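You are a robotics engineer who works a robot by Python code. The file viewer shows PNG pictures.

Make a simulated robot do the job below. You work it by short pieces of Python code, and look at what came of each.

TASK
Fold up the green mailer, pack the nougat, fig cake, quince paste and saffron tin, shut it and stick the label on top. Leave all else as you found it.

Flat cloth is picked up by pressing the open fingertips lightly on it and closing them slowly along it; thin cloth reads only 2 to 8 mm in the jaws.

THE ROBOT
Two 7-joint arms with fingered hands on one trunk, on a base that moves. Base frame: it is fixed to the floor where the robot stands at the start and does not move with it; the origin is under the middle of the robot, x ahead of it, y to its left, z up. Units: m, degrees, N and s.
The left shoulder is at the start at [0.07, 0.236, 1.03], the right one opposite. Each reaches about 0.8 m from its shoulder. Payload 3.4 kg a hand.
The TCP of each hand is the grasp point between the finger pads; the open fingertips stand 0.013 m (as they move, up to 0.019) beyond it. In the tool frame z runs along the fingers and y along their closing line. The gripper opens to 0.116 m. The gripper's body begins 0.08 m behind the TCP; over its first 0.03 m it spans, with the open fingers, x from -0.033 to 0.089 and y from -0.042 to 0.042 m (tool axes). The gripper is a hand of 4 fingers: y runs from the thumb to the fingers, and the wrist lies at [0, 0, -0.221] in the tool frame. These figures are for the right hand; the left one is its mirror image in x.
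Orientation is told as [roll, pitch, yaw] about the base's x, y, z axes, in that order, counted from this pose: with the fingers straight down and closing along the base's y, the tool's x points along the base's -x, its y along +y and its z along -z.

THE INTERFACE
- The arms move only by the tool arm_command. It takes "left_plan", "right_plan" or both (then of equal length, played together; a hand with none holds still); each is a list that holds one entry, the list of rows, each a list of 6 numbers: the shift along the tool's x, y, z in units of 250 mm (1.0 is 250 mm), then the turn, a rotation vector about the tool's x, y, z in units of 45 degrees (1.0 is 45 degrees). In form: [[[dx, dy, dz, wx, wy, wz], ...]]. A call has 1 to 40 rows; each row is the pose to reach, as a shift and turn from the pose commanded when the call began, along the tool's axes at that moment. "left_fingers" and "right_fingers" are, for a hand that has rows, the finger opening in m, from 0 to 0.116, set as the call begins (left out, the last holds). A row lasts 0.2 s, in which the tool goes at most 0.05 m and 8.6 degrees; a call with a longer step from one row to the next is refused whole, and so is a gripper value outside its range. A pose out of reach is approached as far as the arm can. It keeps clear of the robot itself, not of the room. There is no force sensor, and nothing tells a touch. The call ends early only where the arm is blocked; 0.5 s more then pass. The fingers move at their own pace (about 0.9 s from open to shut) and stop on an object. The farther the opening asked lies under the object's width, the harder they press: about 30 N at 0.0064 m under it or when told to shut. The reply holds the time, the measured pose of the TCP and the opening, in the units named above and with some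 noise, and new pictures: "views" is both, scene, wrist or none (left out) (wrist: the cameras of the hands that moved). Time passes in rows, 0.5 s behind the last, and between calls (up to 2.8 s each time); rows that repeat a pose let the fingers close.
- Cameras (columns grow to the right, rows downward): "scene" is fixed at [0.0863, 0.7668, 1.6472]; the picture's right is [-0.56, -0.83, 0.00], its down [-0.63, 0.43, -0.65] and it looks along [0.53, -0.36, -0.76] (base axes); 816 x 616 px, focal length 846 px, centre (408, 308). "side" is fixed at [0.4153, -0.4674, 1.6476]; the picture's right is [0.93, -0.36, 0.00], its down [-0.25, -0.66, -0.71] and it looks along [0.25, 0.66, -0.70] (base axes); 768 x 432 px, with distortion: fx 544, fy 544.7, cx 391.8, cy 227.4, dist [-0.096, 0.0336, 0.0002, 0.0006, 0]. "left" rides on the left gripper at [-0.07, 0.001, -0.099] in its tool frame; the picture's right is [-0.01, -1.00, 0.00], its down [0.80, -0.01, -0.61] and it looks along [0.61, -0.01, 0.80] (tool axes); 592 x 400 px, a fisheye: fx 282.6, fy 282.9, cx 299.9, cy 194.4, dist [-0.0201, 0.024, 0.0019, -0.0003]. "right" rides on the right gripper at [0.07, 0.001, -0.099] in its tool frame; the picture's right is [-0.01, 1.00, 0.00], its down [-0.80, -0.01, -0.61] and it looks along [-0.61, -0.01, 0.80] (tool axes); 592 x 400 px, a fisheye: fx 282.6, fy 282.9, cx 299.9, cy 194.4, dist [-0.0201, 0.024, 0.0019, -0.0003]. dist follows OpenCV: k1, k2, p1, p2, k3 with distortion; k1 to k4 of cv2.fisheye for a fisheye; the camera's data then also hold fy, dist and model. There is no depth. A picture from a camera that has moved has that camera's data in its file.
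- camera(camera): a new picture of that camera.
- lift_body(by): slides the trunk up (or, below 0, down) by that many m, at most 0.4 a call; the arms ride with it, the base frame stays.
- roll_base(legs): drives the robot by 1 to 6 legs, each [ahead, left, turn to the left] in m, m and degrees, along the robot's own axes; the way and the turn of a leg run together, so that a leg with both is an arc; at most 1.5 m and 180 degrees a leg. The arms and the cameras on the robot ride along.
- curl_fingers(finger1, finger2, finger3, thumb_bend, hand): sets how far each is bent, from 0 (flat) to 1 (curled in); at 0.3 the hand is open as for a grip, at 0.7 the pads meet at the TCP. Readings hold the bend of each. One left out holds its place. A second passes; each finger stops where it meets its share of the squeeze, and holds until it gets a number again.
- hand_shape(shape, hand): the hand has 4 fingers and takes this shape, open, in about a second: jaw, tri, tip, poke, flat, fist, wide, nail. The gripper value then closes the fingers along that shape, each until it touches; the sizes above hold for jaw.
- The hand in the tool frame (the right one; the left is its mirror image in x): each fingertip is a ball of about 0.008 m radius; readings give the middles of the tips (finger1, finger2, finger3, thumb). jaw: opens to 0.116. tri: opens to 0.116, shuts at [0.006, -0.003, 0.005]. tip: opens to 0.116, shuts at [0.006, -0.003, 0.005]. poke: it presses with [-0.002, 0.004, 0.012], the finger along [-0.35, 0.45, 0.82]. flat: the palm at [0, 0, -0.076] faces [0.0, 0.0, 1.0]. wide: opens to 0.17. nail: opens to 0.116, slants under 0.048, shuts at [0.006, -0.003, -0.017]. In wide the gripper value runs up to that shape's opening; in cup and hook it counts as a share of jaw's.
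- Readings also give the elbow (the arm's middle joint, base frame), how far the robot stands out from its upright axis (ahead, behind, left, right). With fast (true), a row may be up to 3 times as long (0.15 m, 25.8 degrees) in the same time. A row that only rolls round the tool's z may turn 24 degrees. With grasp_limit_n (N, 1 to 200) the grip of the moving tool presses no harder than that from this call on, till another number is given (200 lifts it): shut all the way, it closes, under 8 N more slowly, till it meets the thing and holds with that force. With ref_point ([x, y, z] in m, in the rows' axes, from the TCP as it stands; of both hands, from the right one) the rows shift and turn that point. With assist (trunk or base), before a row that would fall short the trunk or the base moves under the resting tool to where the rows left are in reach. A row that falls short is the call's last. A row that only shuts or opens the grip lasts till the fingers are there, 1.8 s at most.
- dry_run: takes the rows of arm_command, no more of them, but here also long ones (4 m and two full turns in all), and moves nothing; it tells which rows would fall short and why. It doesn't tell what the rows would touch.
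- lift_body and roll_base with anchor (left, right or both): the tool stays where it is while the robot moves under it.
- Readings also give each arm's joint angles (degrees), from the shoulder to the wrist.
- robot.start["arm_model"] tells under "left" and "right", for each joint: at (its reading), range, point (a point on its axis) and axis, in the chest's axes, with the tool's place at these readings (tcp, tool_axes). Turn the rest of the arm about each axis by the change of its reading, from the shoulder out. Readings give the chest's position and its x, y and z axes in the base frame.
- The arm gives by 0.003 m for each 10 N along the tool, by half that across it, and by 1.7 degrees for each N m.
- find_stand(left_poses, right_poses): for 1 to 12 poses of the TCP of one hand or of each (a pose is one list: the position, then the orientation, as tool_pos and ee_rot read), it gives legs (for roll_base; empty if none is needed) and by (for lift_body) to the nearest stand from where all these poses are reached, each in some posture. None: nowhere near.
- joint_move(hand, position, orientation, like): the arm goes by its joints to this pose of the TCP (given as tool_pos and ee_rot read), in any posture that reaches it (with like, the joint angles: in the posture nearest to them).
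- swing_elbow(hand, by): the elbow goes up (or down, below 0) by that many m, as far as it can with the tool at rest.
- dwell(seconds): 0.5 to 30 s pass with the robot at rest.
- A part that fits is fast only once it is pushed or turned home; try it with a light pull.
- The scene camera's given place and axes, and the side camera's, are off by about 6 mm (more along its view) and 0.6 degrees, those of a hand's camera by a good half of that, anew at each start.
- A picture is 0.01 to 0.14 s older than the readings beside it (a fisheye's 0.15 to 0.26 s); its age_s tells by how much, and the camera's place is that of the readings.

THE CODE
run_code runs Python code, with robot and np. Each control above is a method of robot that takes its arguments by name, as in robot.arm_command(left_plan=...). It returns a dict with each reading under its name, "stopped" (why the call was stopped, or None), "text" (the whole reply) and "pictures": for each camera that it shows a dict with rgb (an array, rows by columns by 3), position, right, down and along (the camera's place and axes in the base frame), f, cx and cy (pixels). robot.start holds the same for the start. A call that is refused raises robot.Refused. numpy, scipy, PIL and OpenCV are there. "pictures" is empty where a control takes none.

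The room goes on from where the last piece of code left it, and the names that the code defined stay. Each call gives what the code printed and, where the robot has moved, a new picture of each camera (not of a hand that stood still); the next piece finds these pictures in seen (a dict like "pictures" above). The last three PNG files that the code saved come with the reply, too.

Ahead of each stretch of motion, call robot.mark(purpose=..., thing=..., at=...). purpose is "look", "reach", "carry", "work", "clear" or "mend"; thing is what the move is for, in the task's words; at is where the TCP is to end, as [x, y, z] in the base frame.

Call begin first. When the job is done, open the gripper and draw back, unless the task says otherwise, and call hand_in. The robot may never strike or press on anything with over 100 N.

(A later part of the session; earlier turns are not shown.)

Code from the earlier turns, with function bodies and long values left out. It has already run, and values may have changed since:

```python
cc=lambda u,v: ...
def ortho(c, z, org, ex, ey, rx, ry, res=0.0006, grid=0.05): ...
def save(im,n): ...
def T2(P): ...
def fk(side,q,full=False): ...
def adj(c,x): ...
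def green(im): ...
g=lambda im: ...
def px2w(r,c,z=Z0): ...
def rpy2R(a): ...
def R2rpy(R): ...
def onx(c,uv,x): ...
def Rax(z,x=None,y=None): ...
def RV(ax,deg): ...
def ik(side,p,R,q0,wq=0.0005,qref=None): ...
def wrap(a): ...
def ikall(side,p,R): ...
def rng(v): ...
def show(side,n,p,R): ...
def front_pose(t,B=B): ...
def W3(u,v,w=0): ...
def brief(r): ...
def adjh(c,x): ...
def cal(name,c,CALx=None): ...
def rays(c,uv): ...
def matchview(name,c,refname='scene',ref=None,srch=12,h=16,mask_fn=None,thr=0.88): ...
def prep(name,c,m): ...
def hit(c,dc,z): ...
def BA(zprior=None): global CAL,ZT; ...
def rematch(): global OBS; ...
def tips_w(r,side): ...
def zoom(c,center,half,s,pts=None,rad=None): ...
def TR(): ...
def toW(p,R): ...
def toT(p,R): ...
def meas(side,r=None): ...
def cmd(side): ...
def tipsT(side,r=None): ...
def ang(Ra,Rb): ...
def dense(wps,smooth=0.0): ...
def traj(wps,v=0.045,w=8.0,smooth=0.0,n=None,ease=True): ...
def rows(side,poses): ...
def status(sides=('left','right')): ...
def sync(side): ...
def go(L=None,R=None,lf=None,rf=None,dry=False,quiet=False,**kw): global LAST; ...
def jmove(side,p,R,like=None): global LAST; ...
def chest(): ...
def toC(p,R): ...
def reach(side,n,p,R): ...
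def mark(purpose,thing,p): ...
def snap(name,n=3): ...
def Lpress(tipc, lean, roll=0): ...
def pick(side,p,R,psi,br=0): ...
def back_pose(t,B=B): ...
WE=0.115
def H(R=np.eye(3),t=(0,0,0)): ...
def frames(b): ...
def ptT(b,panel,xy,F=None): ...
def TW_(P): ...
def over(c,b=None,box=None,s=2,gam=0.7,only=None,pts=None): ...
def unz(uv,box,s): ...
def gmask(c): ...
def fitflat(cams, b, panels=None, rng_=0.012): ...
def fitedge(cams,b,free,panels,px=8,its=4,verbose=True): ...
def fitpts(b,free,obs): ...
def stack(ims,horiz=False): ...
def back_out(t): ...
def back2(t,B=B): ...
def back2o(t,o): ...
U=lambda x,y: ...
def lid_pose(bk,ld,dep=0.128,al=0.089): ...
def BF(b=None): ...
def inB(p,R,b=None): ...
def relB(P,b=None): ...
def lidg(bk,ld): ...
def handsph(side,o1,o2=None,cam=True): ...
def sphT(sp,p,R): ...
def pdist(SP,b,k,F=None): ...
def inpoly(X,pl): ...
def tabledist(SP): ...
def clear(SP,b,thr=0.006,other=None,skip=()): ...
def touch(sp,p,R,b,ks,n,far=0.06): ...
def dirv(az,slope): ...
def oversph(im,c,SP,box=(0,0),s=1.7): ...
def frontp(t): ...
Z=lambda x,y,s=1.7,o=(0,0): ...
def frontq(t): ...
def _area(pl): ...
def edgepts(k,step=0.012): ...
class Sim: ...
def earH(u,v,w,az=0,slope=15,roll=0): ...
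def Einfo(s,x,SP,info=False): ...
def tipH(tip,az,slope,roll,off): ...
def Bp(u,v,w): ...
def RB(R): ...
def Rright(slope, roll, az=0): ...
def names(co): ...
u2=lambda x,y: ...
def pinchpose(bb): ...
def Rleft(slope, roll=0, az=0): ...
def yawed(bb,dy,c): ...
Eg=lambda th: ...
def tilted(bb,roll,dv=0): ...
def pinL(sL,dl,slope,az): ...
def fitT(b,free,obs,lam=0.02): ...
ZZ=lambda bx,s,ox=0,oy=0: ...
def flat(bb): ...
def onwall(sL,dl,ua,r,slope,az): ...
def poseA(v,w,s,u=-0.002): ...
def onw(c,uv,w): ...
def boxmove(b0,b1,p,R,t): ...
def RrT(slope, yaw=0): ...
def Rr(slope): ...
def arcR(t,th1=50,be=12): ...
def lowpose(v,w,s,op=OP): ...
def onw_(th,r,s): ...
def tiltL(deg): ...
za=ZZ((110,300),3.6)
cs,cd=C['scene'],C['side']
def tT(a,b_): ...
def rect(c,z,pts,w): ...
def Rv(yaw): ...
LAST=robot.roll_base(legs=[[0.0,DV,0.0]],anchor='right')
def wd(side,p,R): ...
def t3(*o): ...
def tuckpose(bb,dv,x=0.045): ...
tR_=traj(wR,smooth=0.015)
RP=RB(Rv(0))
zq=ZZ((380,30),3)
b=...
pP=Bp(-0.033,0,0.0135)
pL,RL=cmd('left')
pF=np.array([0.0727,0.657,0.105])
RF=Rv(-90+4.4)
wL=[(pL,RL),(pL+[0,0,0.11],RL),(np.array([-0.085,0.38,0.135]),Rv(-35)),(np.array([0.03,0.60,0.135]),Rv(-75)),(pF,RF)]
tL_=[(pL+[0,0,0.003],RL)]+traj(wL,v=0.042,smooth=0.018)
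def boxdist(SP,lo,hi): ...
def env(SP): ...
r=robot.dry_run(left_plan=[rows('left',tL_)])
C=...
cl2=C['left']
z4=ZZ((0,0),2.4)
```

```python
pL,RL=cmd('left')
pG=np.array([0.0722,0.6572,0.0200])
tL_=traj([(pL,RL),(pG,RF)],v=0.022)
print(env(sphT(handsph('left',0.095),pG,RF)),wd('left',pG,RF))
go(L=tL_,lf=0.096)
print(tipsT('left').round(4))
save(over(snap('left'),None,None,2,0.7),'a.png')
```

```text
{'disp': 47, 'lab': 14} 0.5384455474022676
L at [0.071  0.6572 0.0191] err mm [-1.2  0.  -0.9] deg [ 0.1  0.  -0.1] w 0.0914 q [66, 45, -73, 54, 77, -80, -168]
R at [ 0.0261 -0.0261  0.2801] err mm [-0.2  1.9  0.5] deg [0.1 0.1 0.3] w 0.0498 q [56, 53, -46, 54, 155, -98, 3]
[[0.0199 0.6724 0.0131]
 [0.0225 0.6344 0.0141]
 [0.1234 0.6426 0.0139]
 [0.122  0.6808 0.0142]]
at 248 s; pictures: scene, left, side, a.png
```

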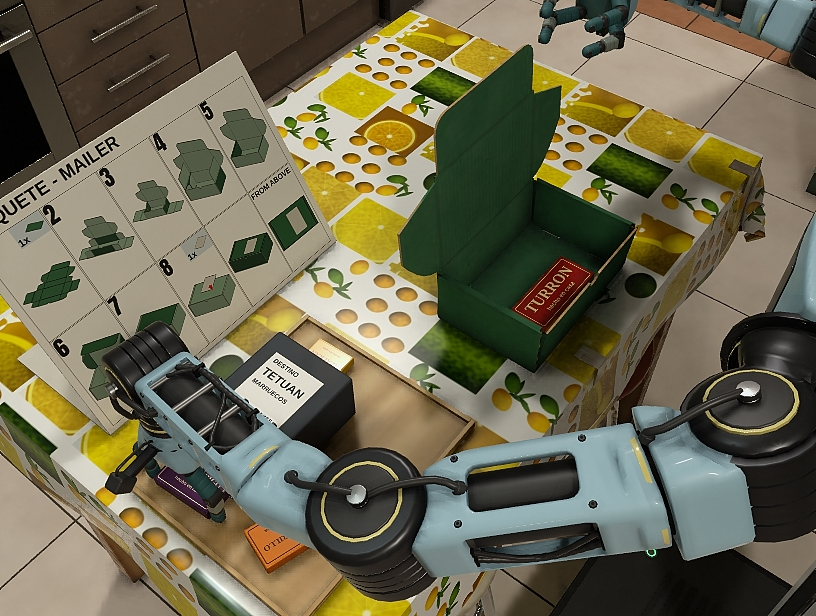

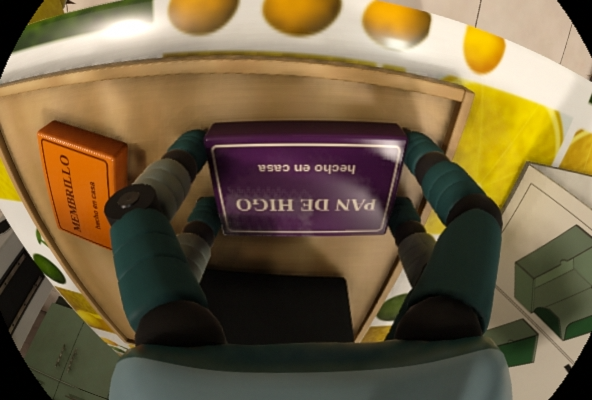

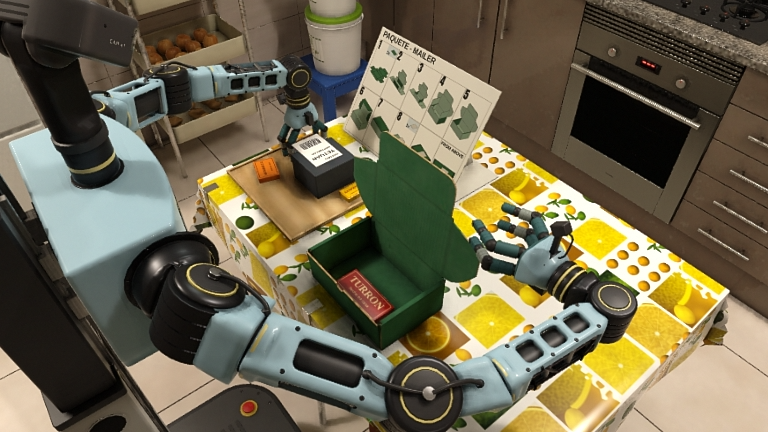

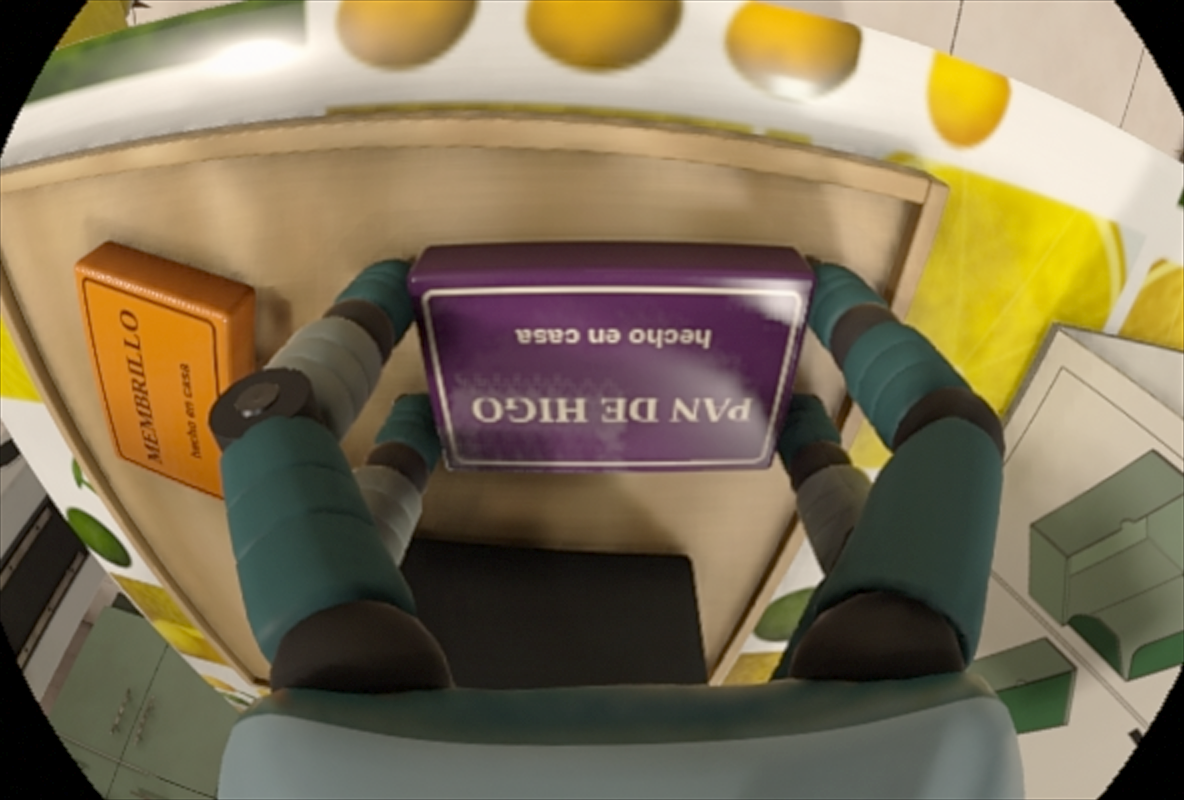

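```python
sc=snap('scene'); save(over(sc,b,(480,200,660,360),6,0.7,pts=[Bp(-0.033+a*0.027,c*0.0645,0.0175) for a in(1,-1) for c in(1,-1)]),'a.png')
pL,RL=cmd('left')
go(L=[(pL,RL)]*2,lf=0.07,quiet=True); print(LAST['left_gripper_width'],LAST['left_fingertips'])
pP=Bp(0.027,0.0,0.0180); RP=RB(RV([0,1,0],-2.5)@Rv(0))
print(RP[:,2])
wL=[(pL,RL),(pL+[0,0.003,0.115],RL),(np.array([0.02,0.58,0.14]),Rv(-68)),(np.array([-0.07,0.40,0.135]),Rv(-25)),(Bp(0.008,0.06,0.13),RB(Rv(0))),(Bp(0.018,0,0.10),RP),(pP+[0,0,0.012],RP)]
tL_=traj(wL,v=0.042,smooth=0.016)+[(pP+[0,0,0.004],RP),(pP,RP)]
SR=sphT(handsph('right',0.05),*meas('right'))
for p,R in tL_:
    SP=sphT(handsph('left',0.085),p,R); print(p.round(3),clear(SP,b,0.015,SR),env(SP))
r=robot.dry_run(left_plan=[rows('left',tL_)]); print(r['text'][:60])
```

```text
0.0779 [[-0.0192, 0.0467, 0.0055], [0.0188, 0.0471, 0.0053], [0.0191, -0.0455, 0.0046], [-0.0196, -0.0461, 0.0048]]
[ 0.0436  0.0001 -0.999 ]
[0.072 0.658 0.04 ] {} {'disp': 48, 'lab': 14}
[0.072 0.659 0.081] {} {'disp': 51, 'lab': 17}
[0.071 0.658 0.122] {} {'disp': 60, 'lab': 34}
[0.052 0.629 0.137] {} {'disp': 48, 'lab': 42}
[0.03  0.595 0.139] {} {'disp': 45, 'lab': 44}
[0.011 0.561 0.139] {} {'disp': 45, 'lab': 44}
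[-0.006  0.529  0.139] {} {'disp': 45, 'lab': 44}
[-0.022  0.496  0.138] {} {'disp': 44, 'lab': 50}
[-0.038  0.464  0.137] {} {'disp': 43, 'lab': 73}
[-0.055  0.431  0.136] {} {'disp': 42, 'lab': 105}
[-0.068  0.395  0.135] {} {'disp': 56, 'lab': 142}
[-0.068  0.355  0.134] {} {'disp': 83, 'lab': 176}
[-0.066  0.314  0.133] {} {'disp': 116, 'lab': 211}
[-0.065  0.273  0.131] {} {'disp': 150, 'lab': 247}
[-0.063  0.232  0.129] {} {'disp': 186, 'lab': 285}
[-0.058  0.194  0.116] {} {'disp': 218, 'lab': 318}
[-0.052  0.165  0.09 ] {} {'disp': 242, 'lab': 342}
[-0.046  0.162  0.05 ] {'lid': (13.8, 92)} {'disp': 240, 'lab': 341}
[-0.044  0.162  0.03 ] {'base': (14.2, 16), 'lid': (9.2, 92)} {'disp': 240, 'lab': 341}
[-0.044  0.162  0.022] {'base': (6.2, 16), 'lid': (8.5, 92), 'table': (8.2, 16)} {'disp': 240, 'lab': 341}
[-0.044  0.162  0.018] {'base': (2.2, 16), 'lid': (8.1, 92), 'table': (4.2, 16)} {'disp': 240, 'lab': 342}
every row is in reach
left fingertips at the last pose, as n
at 249 s; pictures: scene, left, side, a.png
```

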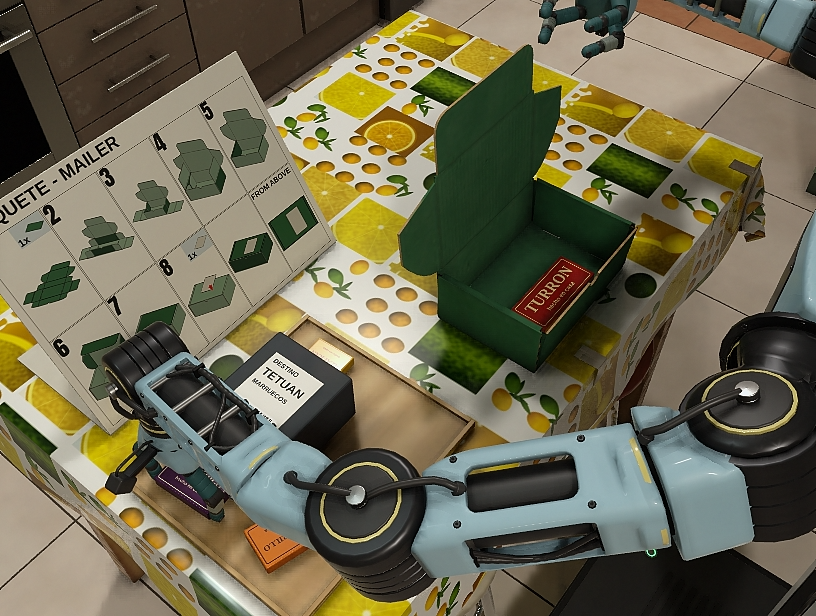

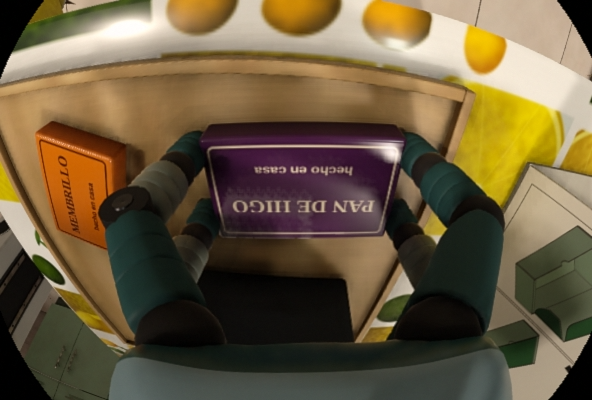

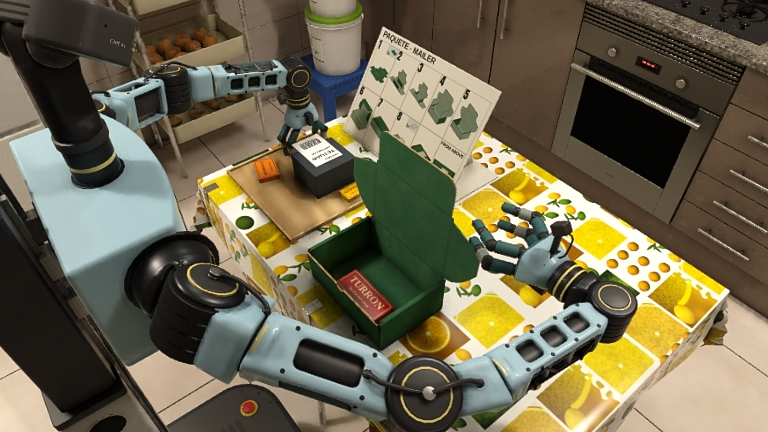

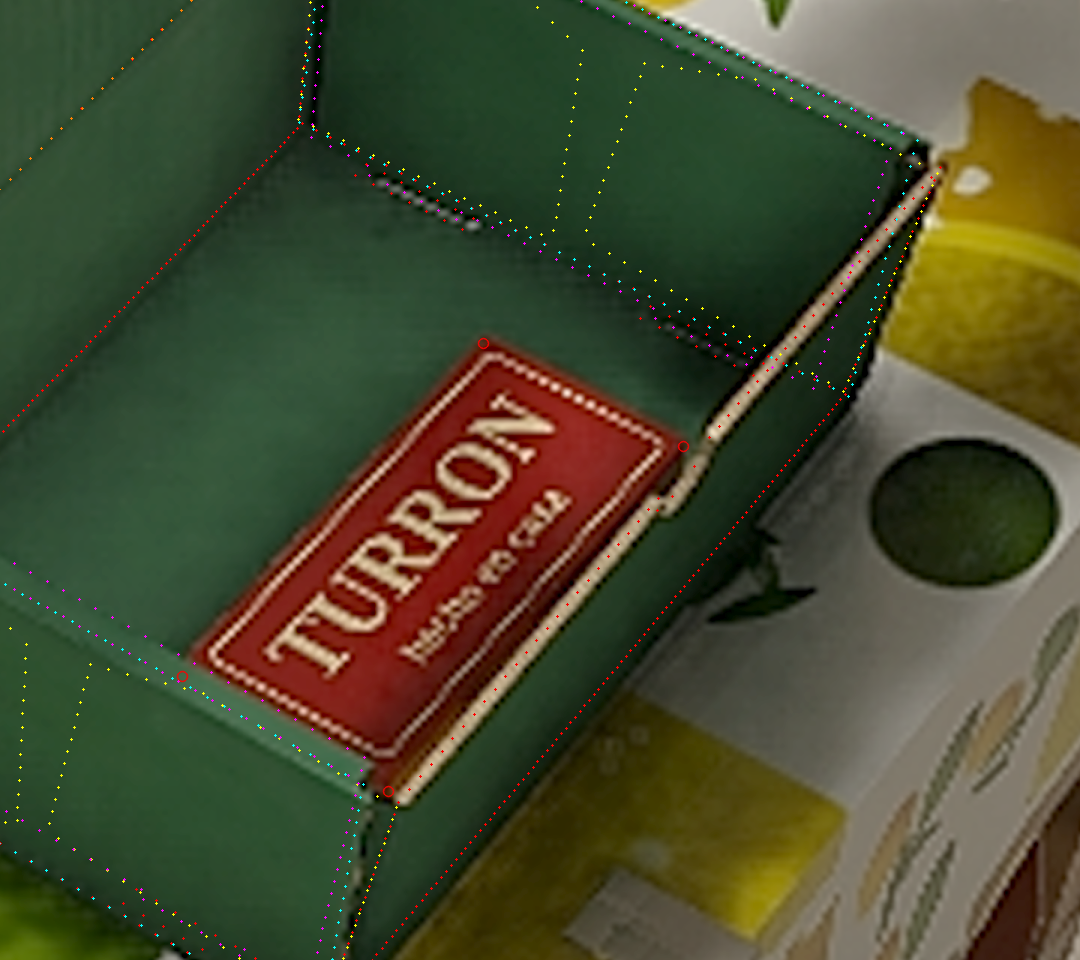

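```python
pP=Bp(0.027,0.0,0.019); tL_=tL_[:-1]+[(pP,RP)]
mark('carry','fig cake',pP)
go(L=tL_); print(LAST['left_gripper_width'])
```

```text
L at [-0.0452  0.1609  0.0187] err mm [-1.6 -0.9 -0.3] deg [-0.1  0.2 -0.2] w 0.0775 q [65, -6, -84, 65, 62, -86, -19]
R at [ 0.0265 -0.0282  0.2792] err mm [ 0.1 -0.2 -0.4] deg [0.1 0.1 0.3] w 0.0498 q [55, 53, -46, 54, 155, -98, 4]
0.0775
at 254 s; pictures: scene, left, side
```

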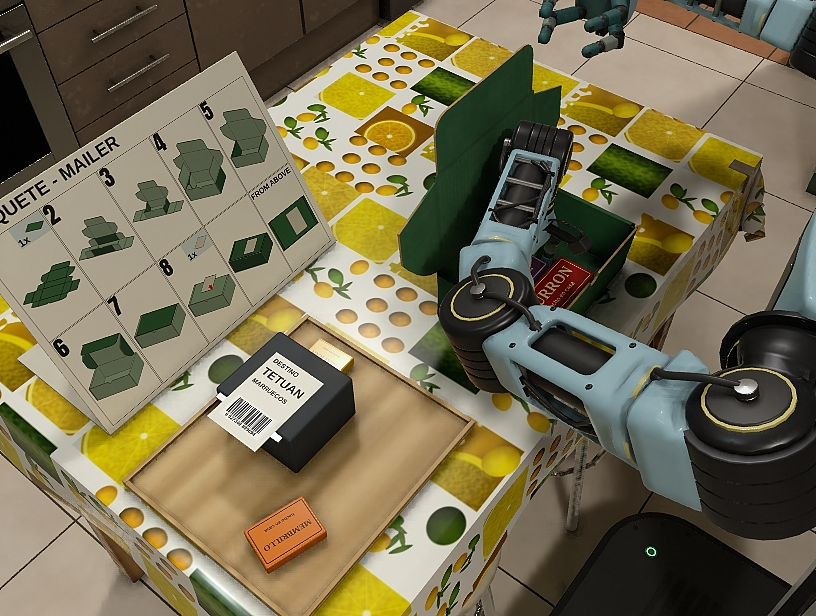

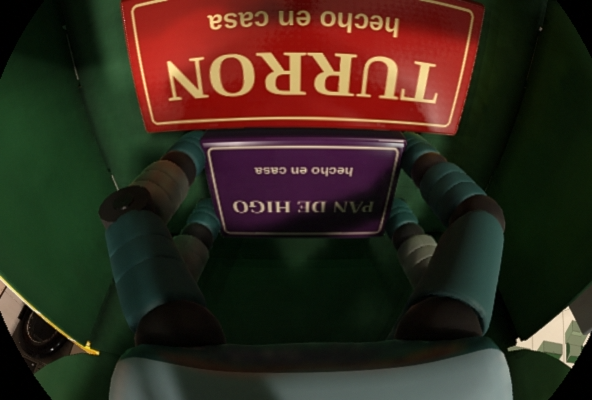

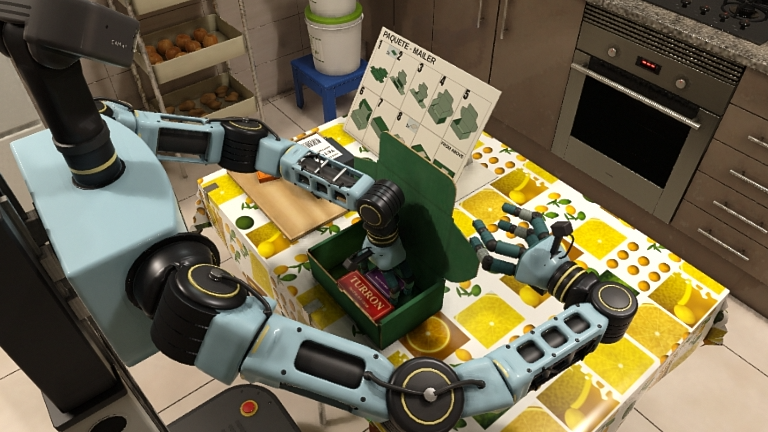

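```python
pL,RL=cmd('left')
pM=np.array([-0.0556,0.6432,0.0200]); RM=Rv(72.8)
pM2=pM-0.006*np.array([np.cos(np.radians(-17.2)),np.sin(np.radians(-17.2)),0])+0.004*np.array([0.296,0.955,0])
wL=[(pL,RL),(pL+[-0.012,0,0.108],RL),(np.array([-0.075,0.33,0.13]),Rv(18)),(np.array([-0.07,0.56,0.125]),Rv(62)),(pM2+[-0.004,0,0.09],RM),(pM2+[0,0,0.012],RM)]
tL_=[(pL+[0,0,0.002],RL)]+traj(wL,v=0.042,smooth=0.016)+[(pM2,RM)]
for p,R in tL_:
    SP=sphT(handsph('left',0.094),p,R); print(p.round(3),clear(SP,b,0.012,SR),env(SP))
r=robot.dry_run(left_plan=[rows('left',tL_)]); print(r['text'][:60])
if 'every row' in r['text']:
    mark('reach','quince paste',pM2)
    go(L=tL_,lf=0.094); print(tipsT('left').round(4))
```

```text
[-0.044  0.162  0.021] {'base': (5.2, 16), 'lid': (8.4, 92), 'table': (7.2, 16)} {'disp': 239, 'lab': 341}
[-0.046  0.162  0.039] {} {'disp': 240, 'lab': 341}
[-0.05   0.162  0.08 ] {} {'disp': 242, 'lab': 344}
[-0.055  0.168  0.12 ] {} {'disp': 242, 'lab': 342}
[-0.061  0.207  0.128] {} {'disp': 206, 'lab': 305}
[-0.065  0.248  0.129] {} {'disp': 169, 'lab': 267}
[-0.07   0.289  0.129] {} {'disp': 134, 'lab': 231}
[-0.074  0.33   0.13 ] {} {'disp': 105, 'lab': 197}
[-0.074  0.371  0.129] {} {'disp': 86, 'lab': 166}
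[-0.073  0.412  0.128] {} {'disp': 81, 'lab': 140}
[-0.072  0.453  0.127] {} {'disp': 55, 'lab': 122}
[-0.071  0.494  0.126] {} {'disp': 33, 'lab': 101}
[-0.071  0.535  0.126] {} {'disp': 32, 'lab': 59}
[-0.069  0.576  0.122] {} {'disp': 28, 'lab': 34}
[-0.066  0.616  0.115] {} {'disp': 24, 'lab': 26}
[-0.063  0.647  0.094] {} {'disp': 29, 'lab': 20}
[-0.061  0.649  0.053] {} {'disp': 27, 'lab': 12}
[-0.06   0.649  0.032] {} {'disp': 26, 'lab': 12}
[-0.06   0.649  0.02 ] {'table': (7.0, 0)} {'disp': 26, 'lab': 18}
every row is in reach
left fingertips at the last pose, as n
L at [-0.0594  0.6485  0.0209] err mm [ 0.7 -0.3  0.9] deg [-0.1 -0.1 -0.1] w 0.0955 q [46, 73, -63, 99, 76, -77, 8]
R at [ 0.0274 -0.0254  0.2807] err mm [1.1 2.7 1.1] deg [0.1 0.1 0.4] w 0.0498 q [56, 53, -46, 53, 155, -98, 3]
[[-0.0128  0.6133  0.016 ]
 [-0.0004  0.6502  0.0151]
 [-0.1055  0.6824  0.0164]
 [-0.1176  0.6467  0.0159]]
at 258 s; pictures: scene, left, side
```

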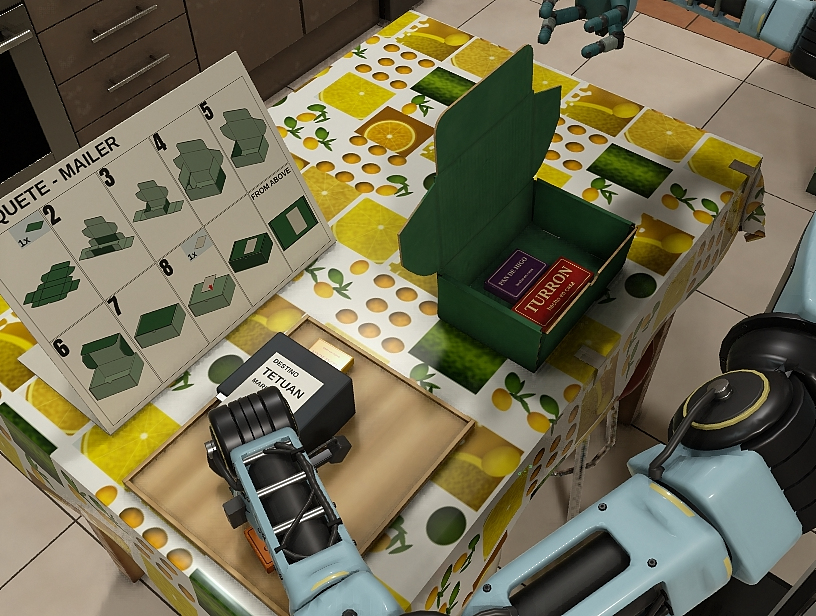

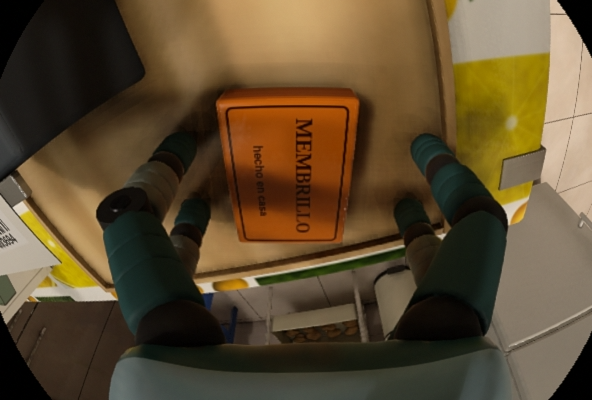

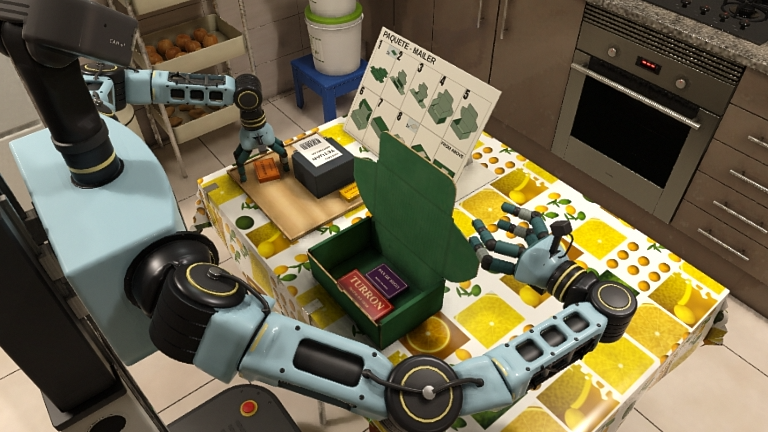

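```python
pL,RL=cmd('left')
pG=pL+0.0045*np.array([0.955,-0.296,0])+[0,0,-0.001]
go(L=[(pG,RL)]*3,lf=0.04,quiet=True); print(LAST['left_gripper_width'],LAST['left_fingertips']); status(['left'])
if LAST['left_gripper_width']>0.046:
    pL=pG
    pP=Bp(0.003,0.028,0.0335); RP=RB(Rv(0))
    wL=[(pL,RL),(pL+[-0.006,0.002,0.105],RL),(np.array([-0.07,0.52,0.13]),Rv(50)),(np.array([-0.072,0.33,0.13]),Rv(14)),(pP+[0,0,0.092],RP),(pP+[0,0,0.012],RP)]
    tL_=traj(wL,v=0.042,smooth=0.014)+[(pP+[0,0,0.004],RP),(pP,RP)]
    print([ (clear(sphT(handsph('left',0.054),p,R),b,0.010,SR),min(env(sphT(handsph('left',0.054),p,R)).values())) for p,R in tL_])
    mark('carry','quince paste',pP)
    go(L=tL_); print(LAST['left_gripper_width'])
```

```text
0.0489 [[-0.019, 0.0353, 0.0051], [0.0193, 0.0351, 0.0043], [0.0186, -0.0315, 0.0056], [-0.0195, -0.0313, 0.0048]]
L at [-0.0566  0.6468  0.0216] err mm [-0.7 -0.7  2.6] deg [-0.2 -0.2 -0.1] w 0.0489 q [47, 72, -63, 98, 75, -77, 8]
[({}, 10), ({}, 27), ({}, 48), ({}, 42), ({}, 38), ({}, 41), ({}, 43), ({}, 68), ({}, 77), ({}, 100), ({}, 131), ({}, 166), ({}, 202), ({}, 226), ({}, 219), ({}, 218), ({}, 218), ({}, 218)]
L at [-0.0694  0.1888  0.0351] err mm [-1.9 -1.   1.6] deg [ 0.  -0.1  0. ] w 0.0465 q [65, 2, -83, 78, 64, -90, -15]
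R at [ 0.0265 -0.0283  0.2787] err mm [ 0.1 -0.3 -0.9] deg [0.1 0.1 0.2] w 0.0498 q [56, 53, -46, 54, 155, -98, 4]
0.0465
at 263 s; pictures: scene, left, side
```

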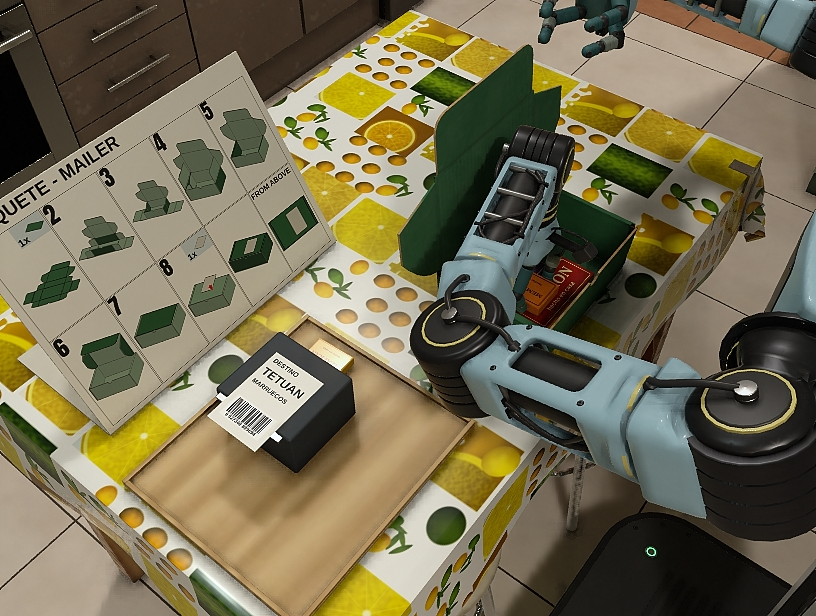

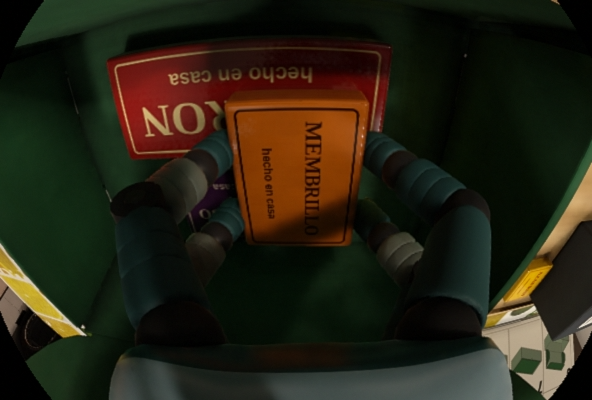

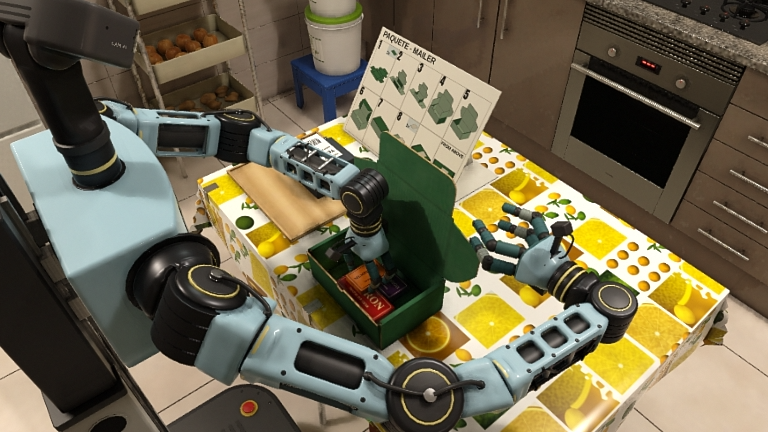

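```python
pL,RL=cmd('left')
pS=np.array([0.069,0.4325,0.11]); RS=Rv(90)
wL=[(pL,RL),(pL+[-0.004,0,0.095],RL),(np.array([-0.072,0.36,0.13]),Rv(28)),(np.array([-0.03,0.44,0.128]),Rv(48)),(np.array([0.04,0.452,0.12]),Rv(70)),(pS,RS)]
tL_=[(pL+[0,0,0.002],RL)]+traj(wL,v=0.042,smooth=0.014)
for p,R in tL_:
    SP=sphT(handsph('left',0.068),p,R); print(p.round(3),clear(SP,b,0.025,SR),env(SP))
r=robot.dry_run(left_plan=[rows('left',tL_)]); print(r['text'][:60])
```

```text
[-0.068  0.19   0.035] {'base': (20.5, 0), 'efL': (18.5, 56), 'ebL': (18.5, 40), 'sL': (20.7, 40), 'tL': (17.7, 40), 'iL': (14.7, 40), 'table': (22.5, 0)} {'disp': 216, 'lab': 318}
[-0.068  0.19   0.054] {'efL': (22.4, 56), 'ebL': (22.2, 40), 'sL': (21.3, 40), 'tL': (15.4, 40), 'iL': (15.4, 40)} {'disp': 217, 'lab': 318}
[-0.07   0.19   0.096] {} {'disp': 223, 'lab': 323}
[-0.072  0.207  0.128] {} {'disp': 216, 'lab': 313}
[-0.072  0.248  0.129] {} {'disp': 178, 'lab': 275}
[-0.072  0.29   0.129] {} {'disp': 143, 'lab': 239}
[-0.072  0.331  0.13 ] {} {'disp': 112, 'lab': 204}
[-0.066  0.371  0.13 ] {} {'disp': 85, 'lab': 171}
[-0.05   0.403  0.129] {'wL': (18.9, 8)} {'disp': 63, 'lab': 140}
[-0.033  0.433  0.128] {} {'disp': 51, 'lab': 112}
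[-0.009  0.444  0.126] {} {'disp': 38, 'lab': 96}
[0.016 0.448 0.123] {} {'disp': 29, 'lab': 88}
[0.039 0.45  0.12 ] {} {'disp': 26, 'lab': 86}
[0.052 0.444 0.116] {'wL': (20.9, 95)} {'disp': 22, 'lab': 95}
[0.063 0.436 0.112] {} {'disp': 21, 'lab': 107}
[0.069 0.432 0.11 ] {} {'disp': 22, 'lab': 113}
every row is in reach
left fingertips at the last pose, as n
at 263 s; pictures: scene, side
```

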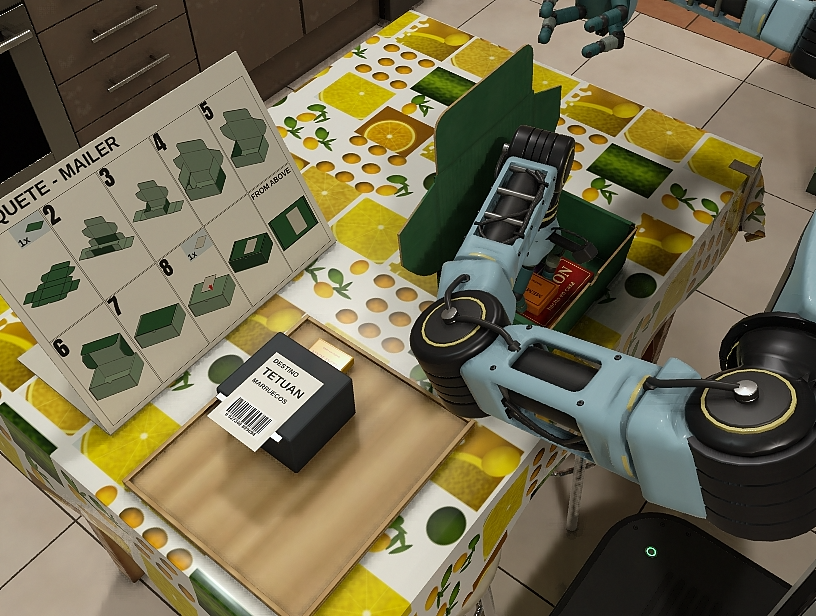

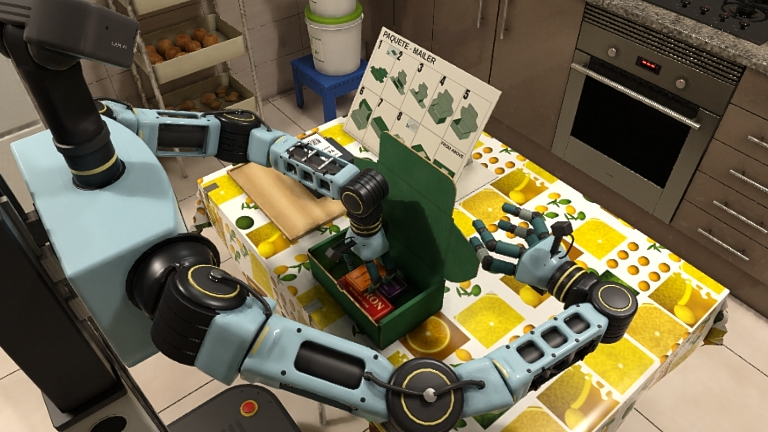

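```python
mark('reach','saffron tin',np.array([0.069,0.4325,0.02]))
go(L=tL_,lf=0.070)
LAST=robot.hand_shape(shape='tri',hand='left'); print(LAST['left_fingertips'],LAST['left_gripper_width'],LAST['left_bend']); status(['left'])
C={n:snap(n) for n in ['scene','side','left']}
save(over(C['left'],None,None,2.4,0.7),'a.png')
```

```text
L at [0.0699 0.4332 0.1115] err mm [0.9 0.7 1.5] deg [ 0.1  0.2 -0.2] w 0.0704 q [68, 28, -63, 72, 67, -99, 38]
R at [ 0.0265 -0.028   0.2786] err mm [ 0.1  0.1 -1. ] deg [0.1 0.1 0.2] w 0.0498 q [55, 53, -46, 54, 155, -98, 3]
[[-0.0188, 0.0662, 0.0051], [0.0194, 0.0652, 0.005], [0.0188, -0.0666, 0.0048], [-0.018, -0.0658, 0.005]] 0.1157 [0.3, 0.31, 0.3, 0.29]
L at [0.07   0.4334 0.1115] err mm [1.  0.9 1.5] deg [ 0.1  0.2 -0.2] w 0.1157 q [68, 28, -63, 72, 67, -99, 38]
at 268 s; pictures: scene, left, side, a.png
```

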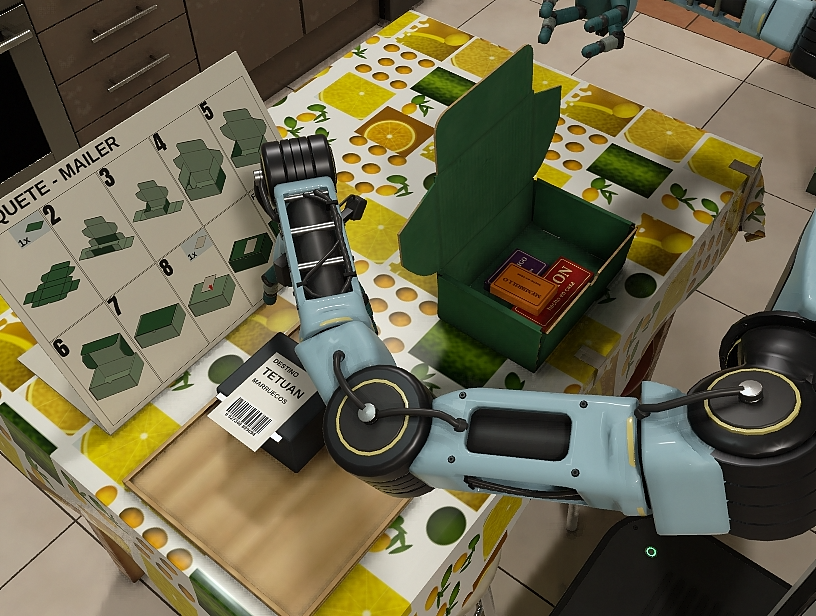

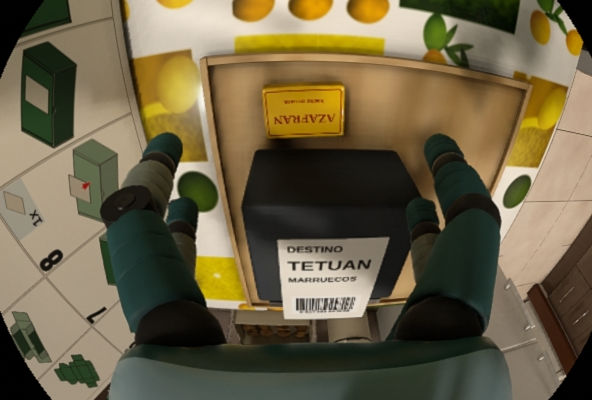

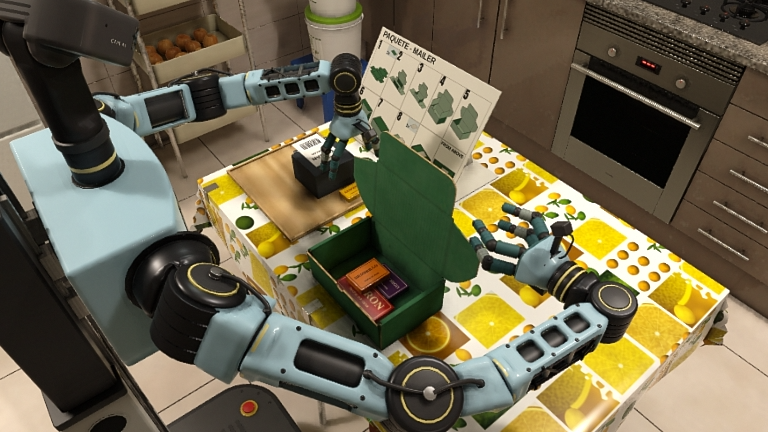

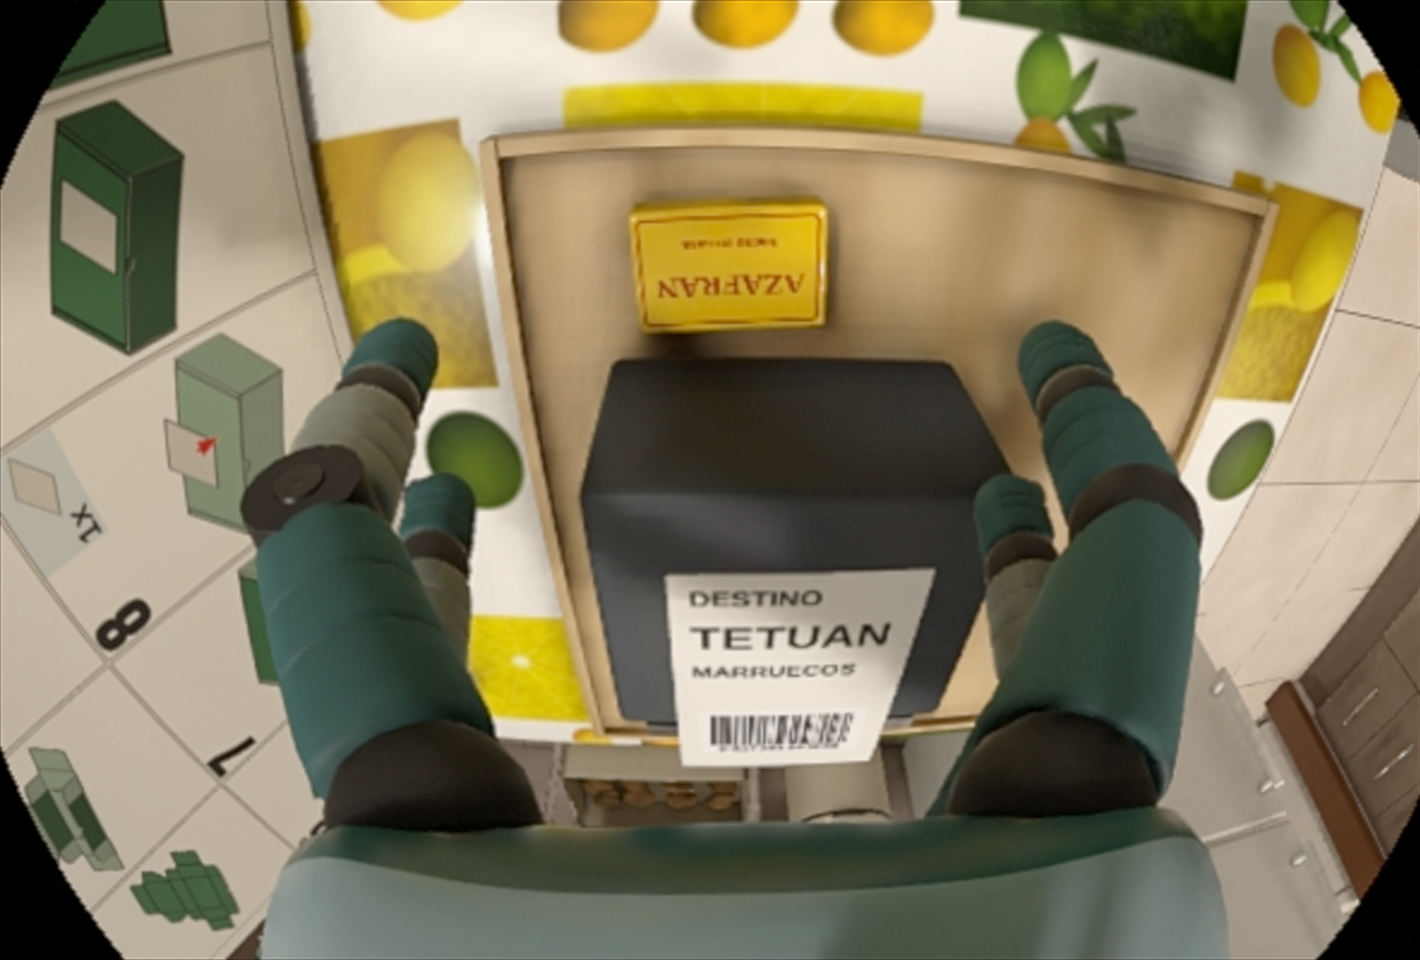

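```python
cl3=C['left']
Ps=rect(cl3,z4,[(629,213),(828,210),(826,328),(641,332)],0.0195)
print('disp',onw(cl3,z4(617,362),0.006).round(4),onw(cl3,z4(946,364),0.006).round(4),onw(cl3,z4(583,492),0.08).round(4))
for n,a,l,l2 in [('C',(521,546),(869,760),(487,524)),('D',(351,415),(682,766),(779,547)),('A',(599,187),(666,576),(734,760)),('B',(769,301),(935,569),(535,745))]:
    print(n,t3((cl3,z4(*l)),(cs,za(*a))),onw(cl3,z4(*l),0.081).round(4))
```

```text
[[0.0976, 0.4133], [0.0404, 0.4123], [0.0384, 0.4507], [0.0962, 0.4521]]
 centre [0.0682 0.4321 0.0195] sides 0.0575 0.0387 ang -178.8 92.6
disp [0.1068 0.47   0.006 ] [-0.0088  0.4699  0.006 ] [0.1064 0.4666 0.08  ]
C (array([0.0111, 0.6105, 0.0805]), array([0.4, 0.4])) [0.0111 0.6092 0.081 ]
D (array([0.0874, 0.6096, 0.081 ]), array([0., 0.])) [0.0874 0.6096 0.081 ]
A (array([0.0872, 0.4962, 0.081 ]), array([0.4, 0.4])) [0.0869 0.4959 0.081 ]
B (array([0.0111, 0.4959, 0.0808]), array([0.8, 0.8])) [0.0106 0.4951 0.081 ]
at 268 s; pictures: none, as the robot has not moved
```

```python
LAST=robot.hand_shape(shape='jaw',hand='left')
pL,RL=cmd('left')
pG=np.array([0.0678,0.4318,0.0195]); RS=Rv(91)
tL_=traj([(pL,RL),(pG+[0,0,0.03],RS),(pG,RS)],v=0.022)
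print(env(sphT(handsph('left',0.08),pG,RS)),clear(sphT(handsph('left',0.08),pG,RS),b,0.03))
go(L=tL_,lf=0.082); print(tipsT('left').round(4))
save(over(snap('left'),None,None,2,0.7),'a.png')
```

```text
{'disp': 8, 'lab': 97} {'table': (6.5, 0)}
L at [0.0665 0.4321 0.02  ] err mm [-1.3  0.3  0.5] deg [-0.1 -0.  -0.3] w 0.0825 q [60, 26, -66, 66, 62, -88, 36]
R at [ 0.0264 -0.0281  0.2786] err mm [ 0.1 -0.  -1. ] deg [ 0.1 -0.   0.3] w 0.0498 q [55, 53, -46, 54, 155, -98, 3]
[[0.1157 0.4143 0.0144]
 [0.1154 0.452  0.0149]
 [0.0179 0.4496 0.0152]
 [0.0172 0.412  0.0152]]
at 271 s; pictures: scene, left, side, a.png
```

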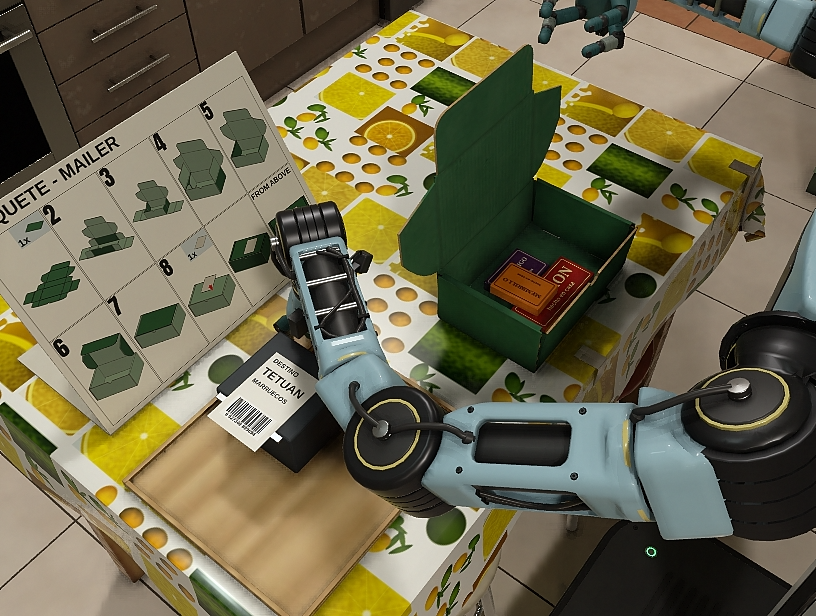

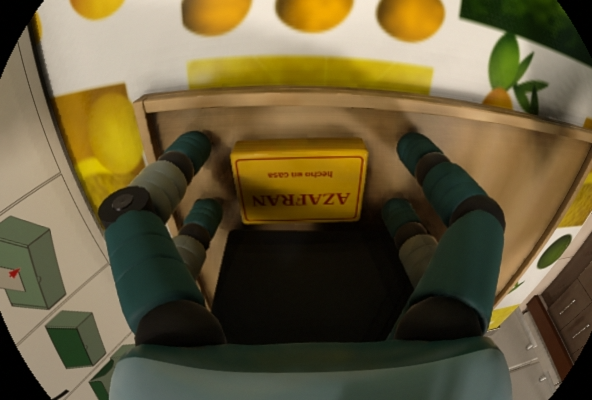

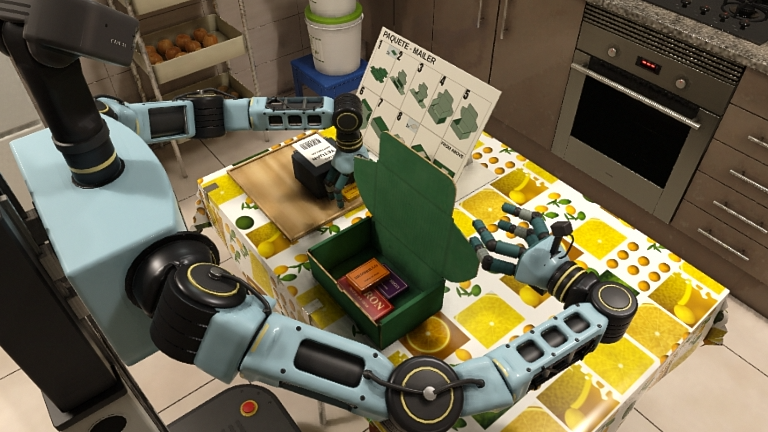

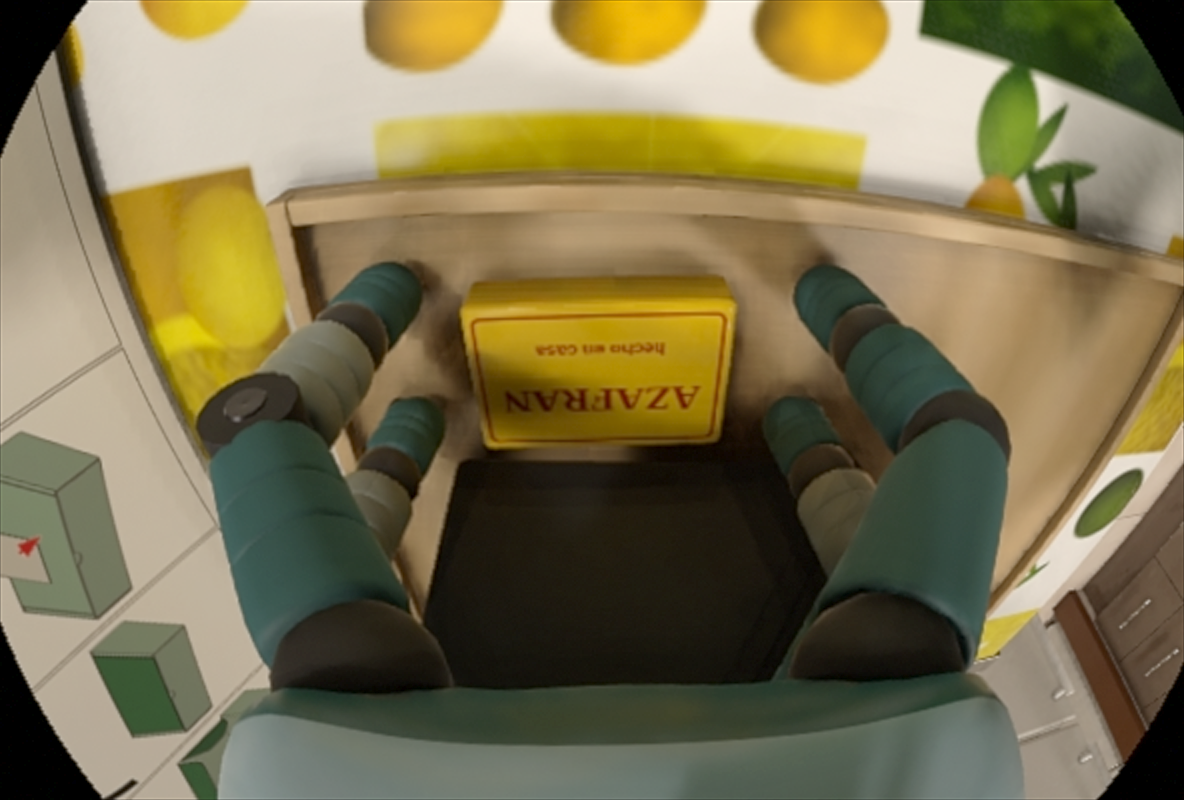

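```python
pL,RL=cmd('left')
pG=pL+[0.0015,0.0005,0]
go(L=[(pG,RL)]*3,lf=0.048); print(LAST['left_fingertips'])
save(over(snap('left'),None,None,2,0.7),'a.png')
```

```text
L at [0.0685 0.4321 0.0211] err mm [-0.8 -0.2  1.6] deg [-0.1  0.1 -0. ] w 0.0517 q [61, 25, -66, 66, 62, -88, 36]
R at [ 0.0262 -0.0281  0.2787] err mm [-0.1 -0.1 -0.9] deg [0.1 0.2 0.3] w 0.0498 q [55, 53, -46, 54, 155, -98, 3]
[[-0.0195, 0.0335, 0.0055], [0.0192, 0.0334, 0.0049], [0.0194, -0.0346, 0.0039], [-0.0193, -0.0334, 0.0039]]
at 272 s; pictures: scene, left, side, a.png
```

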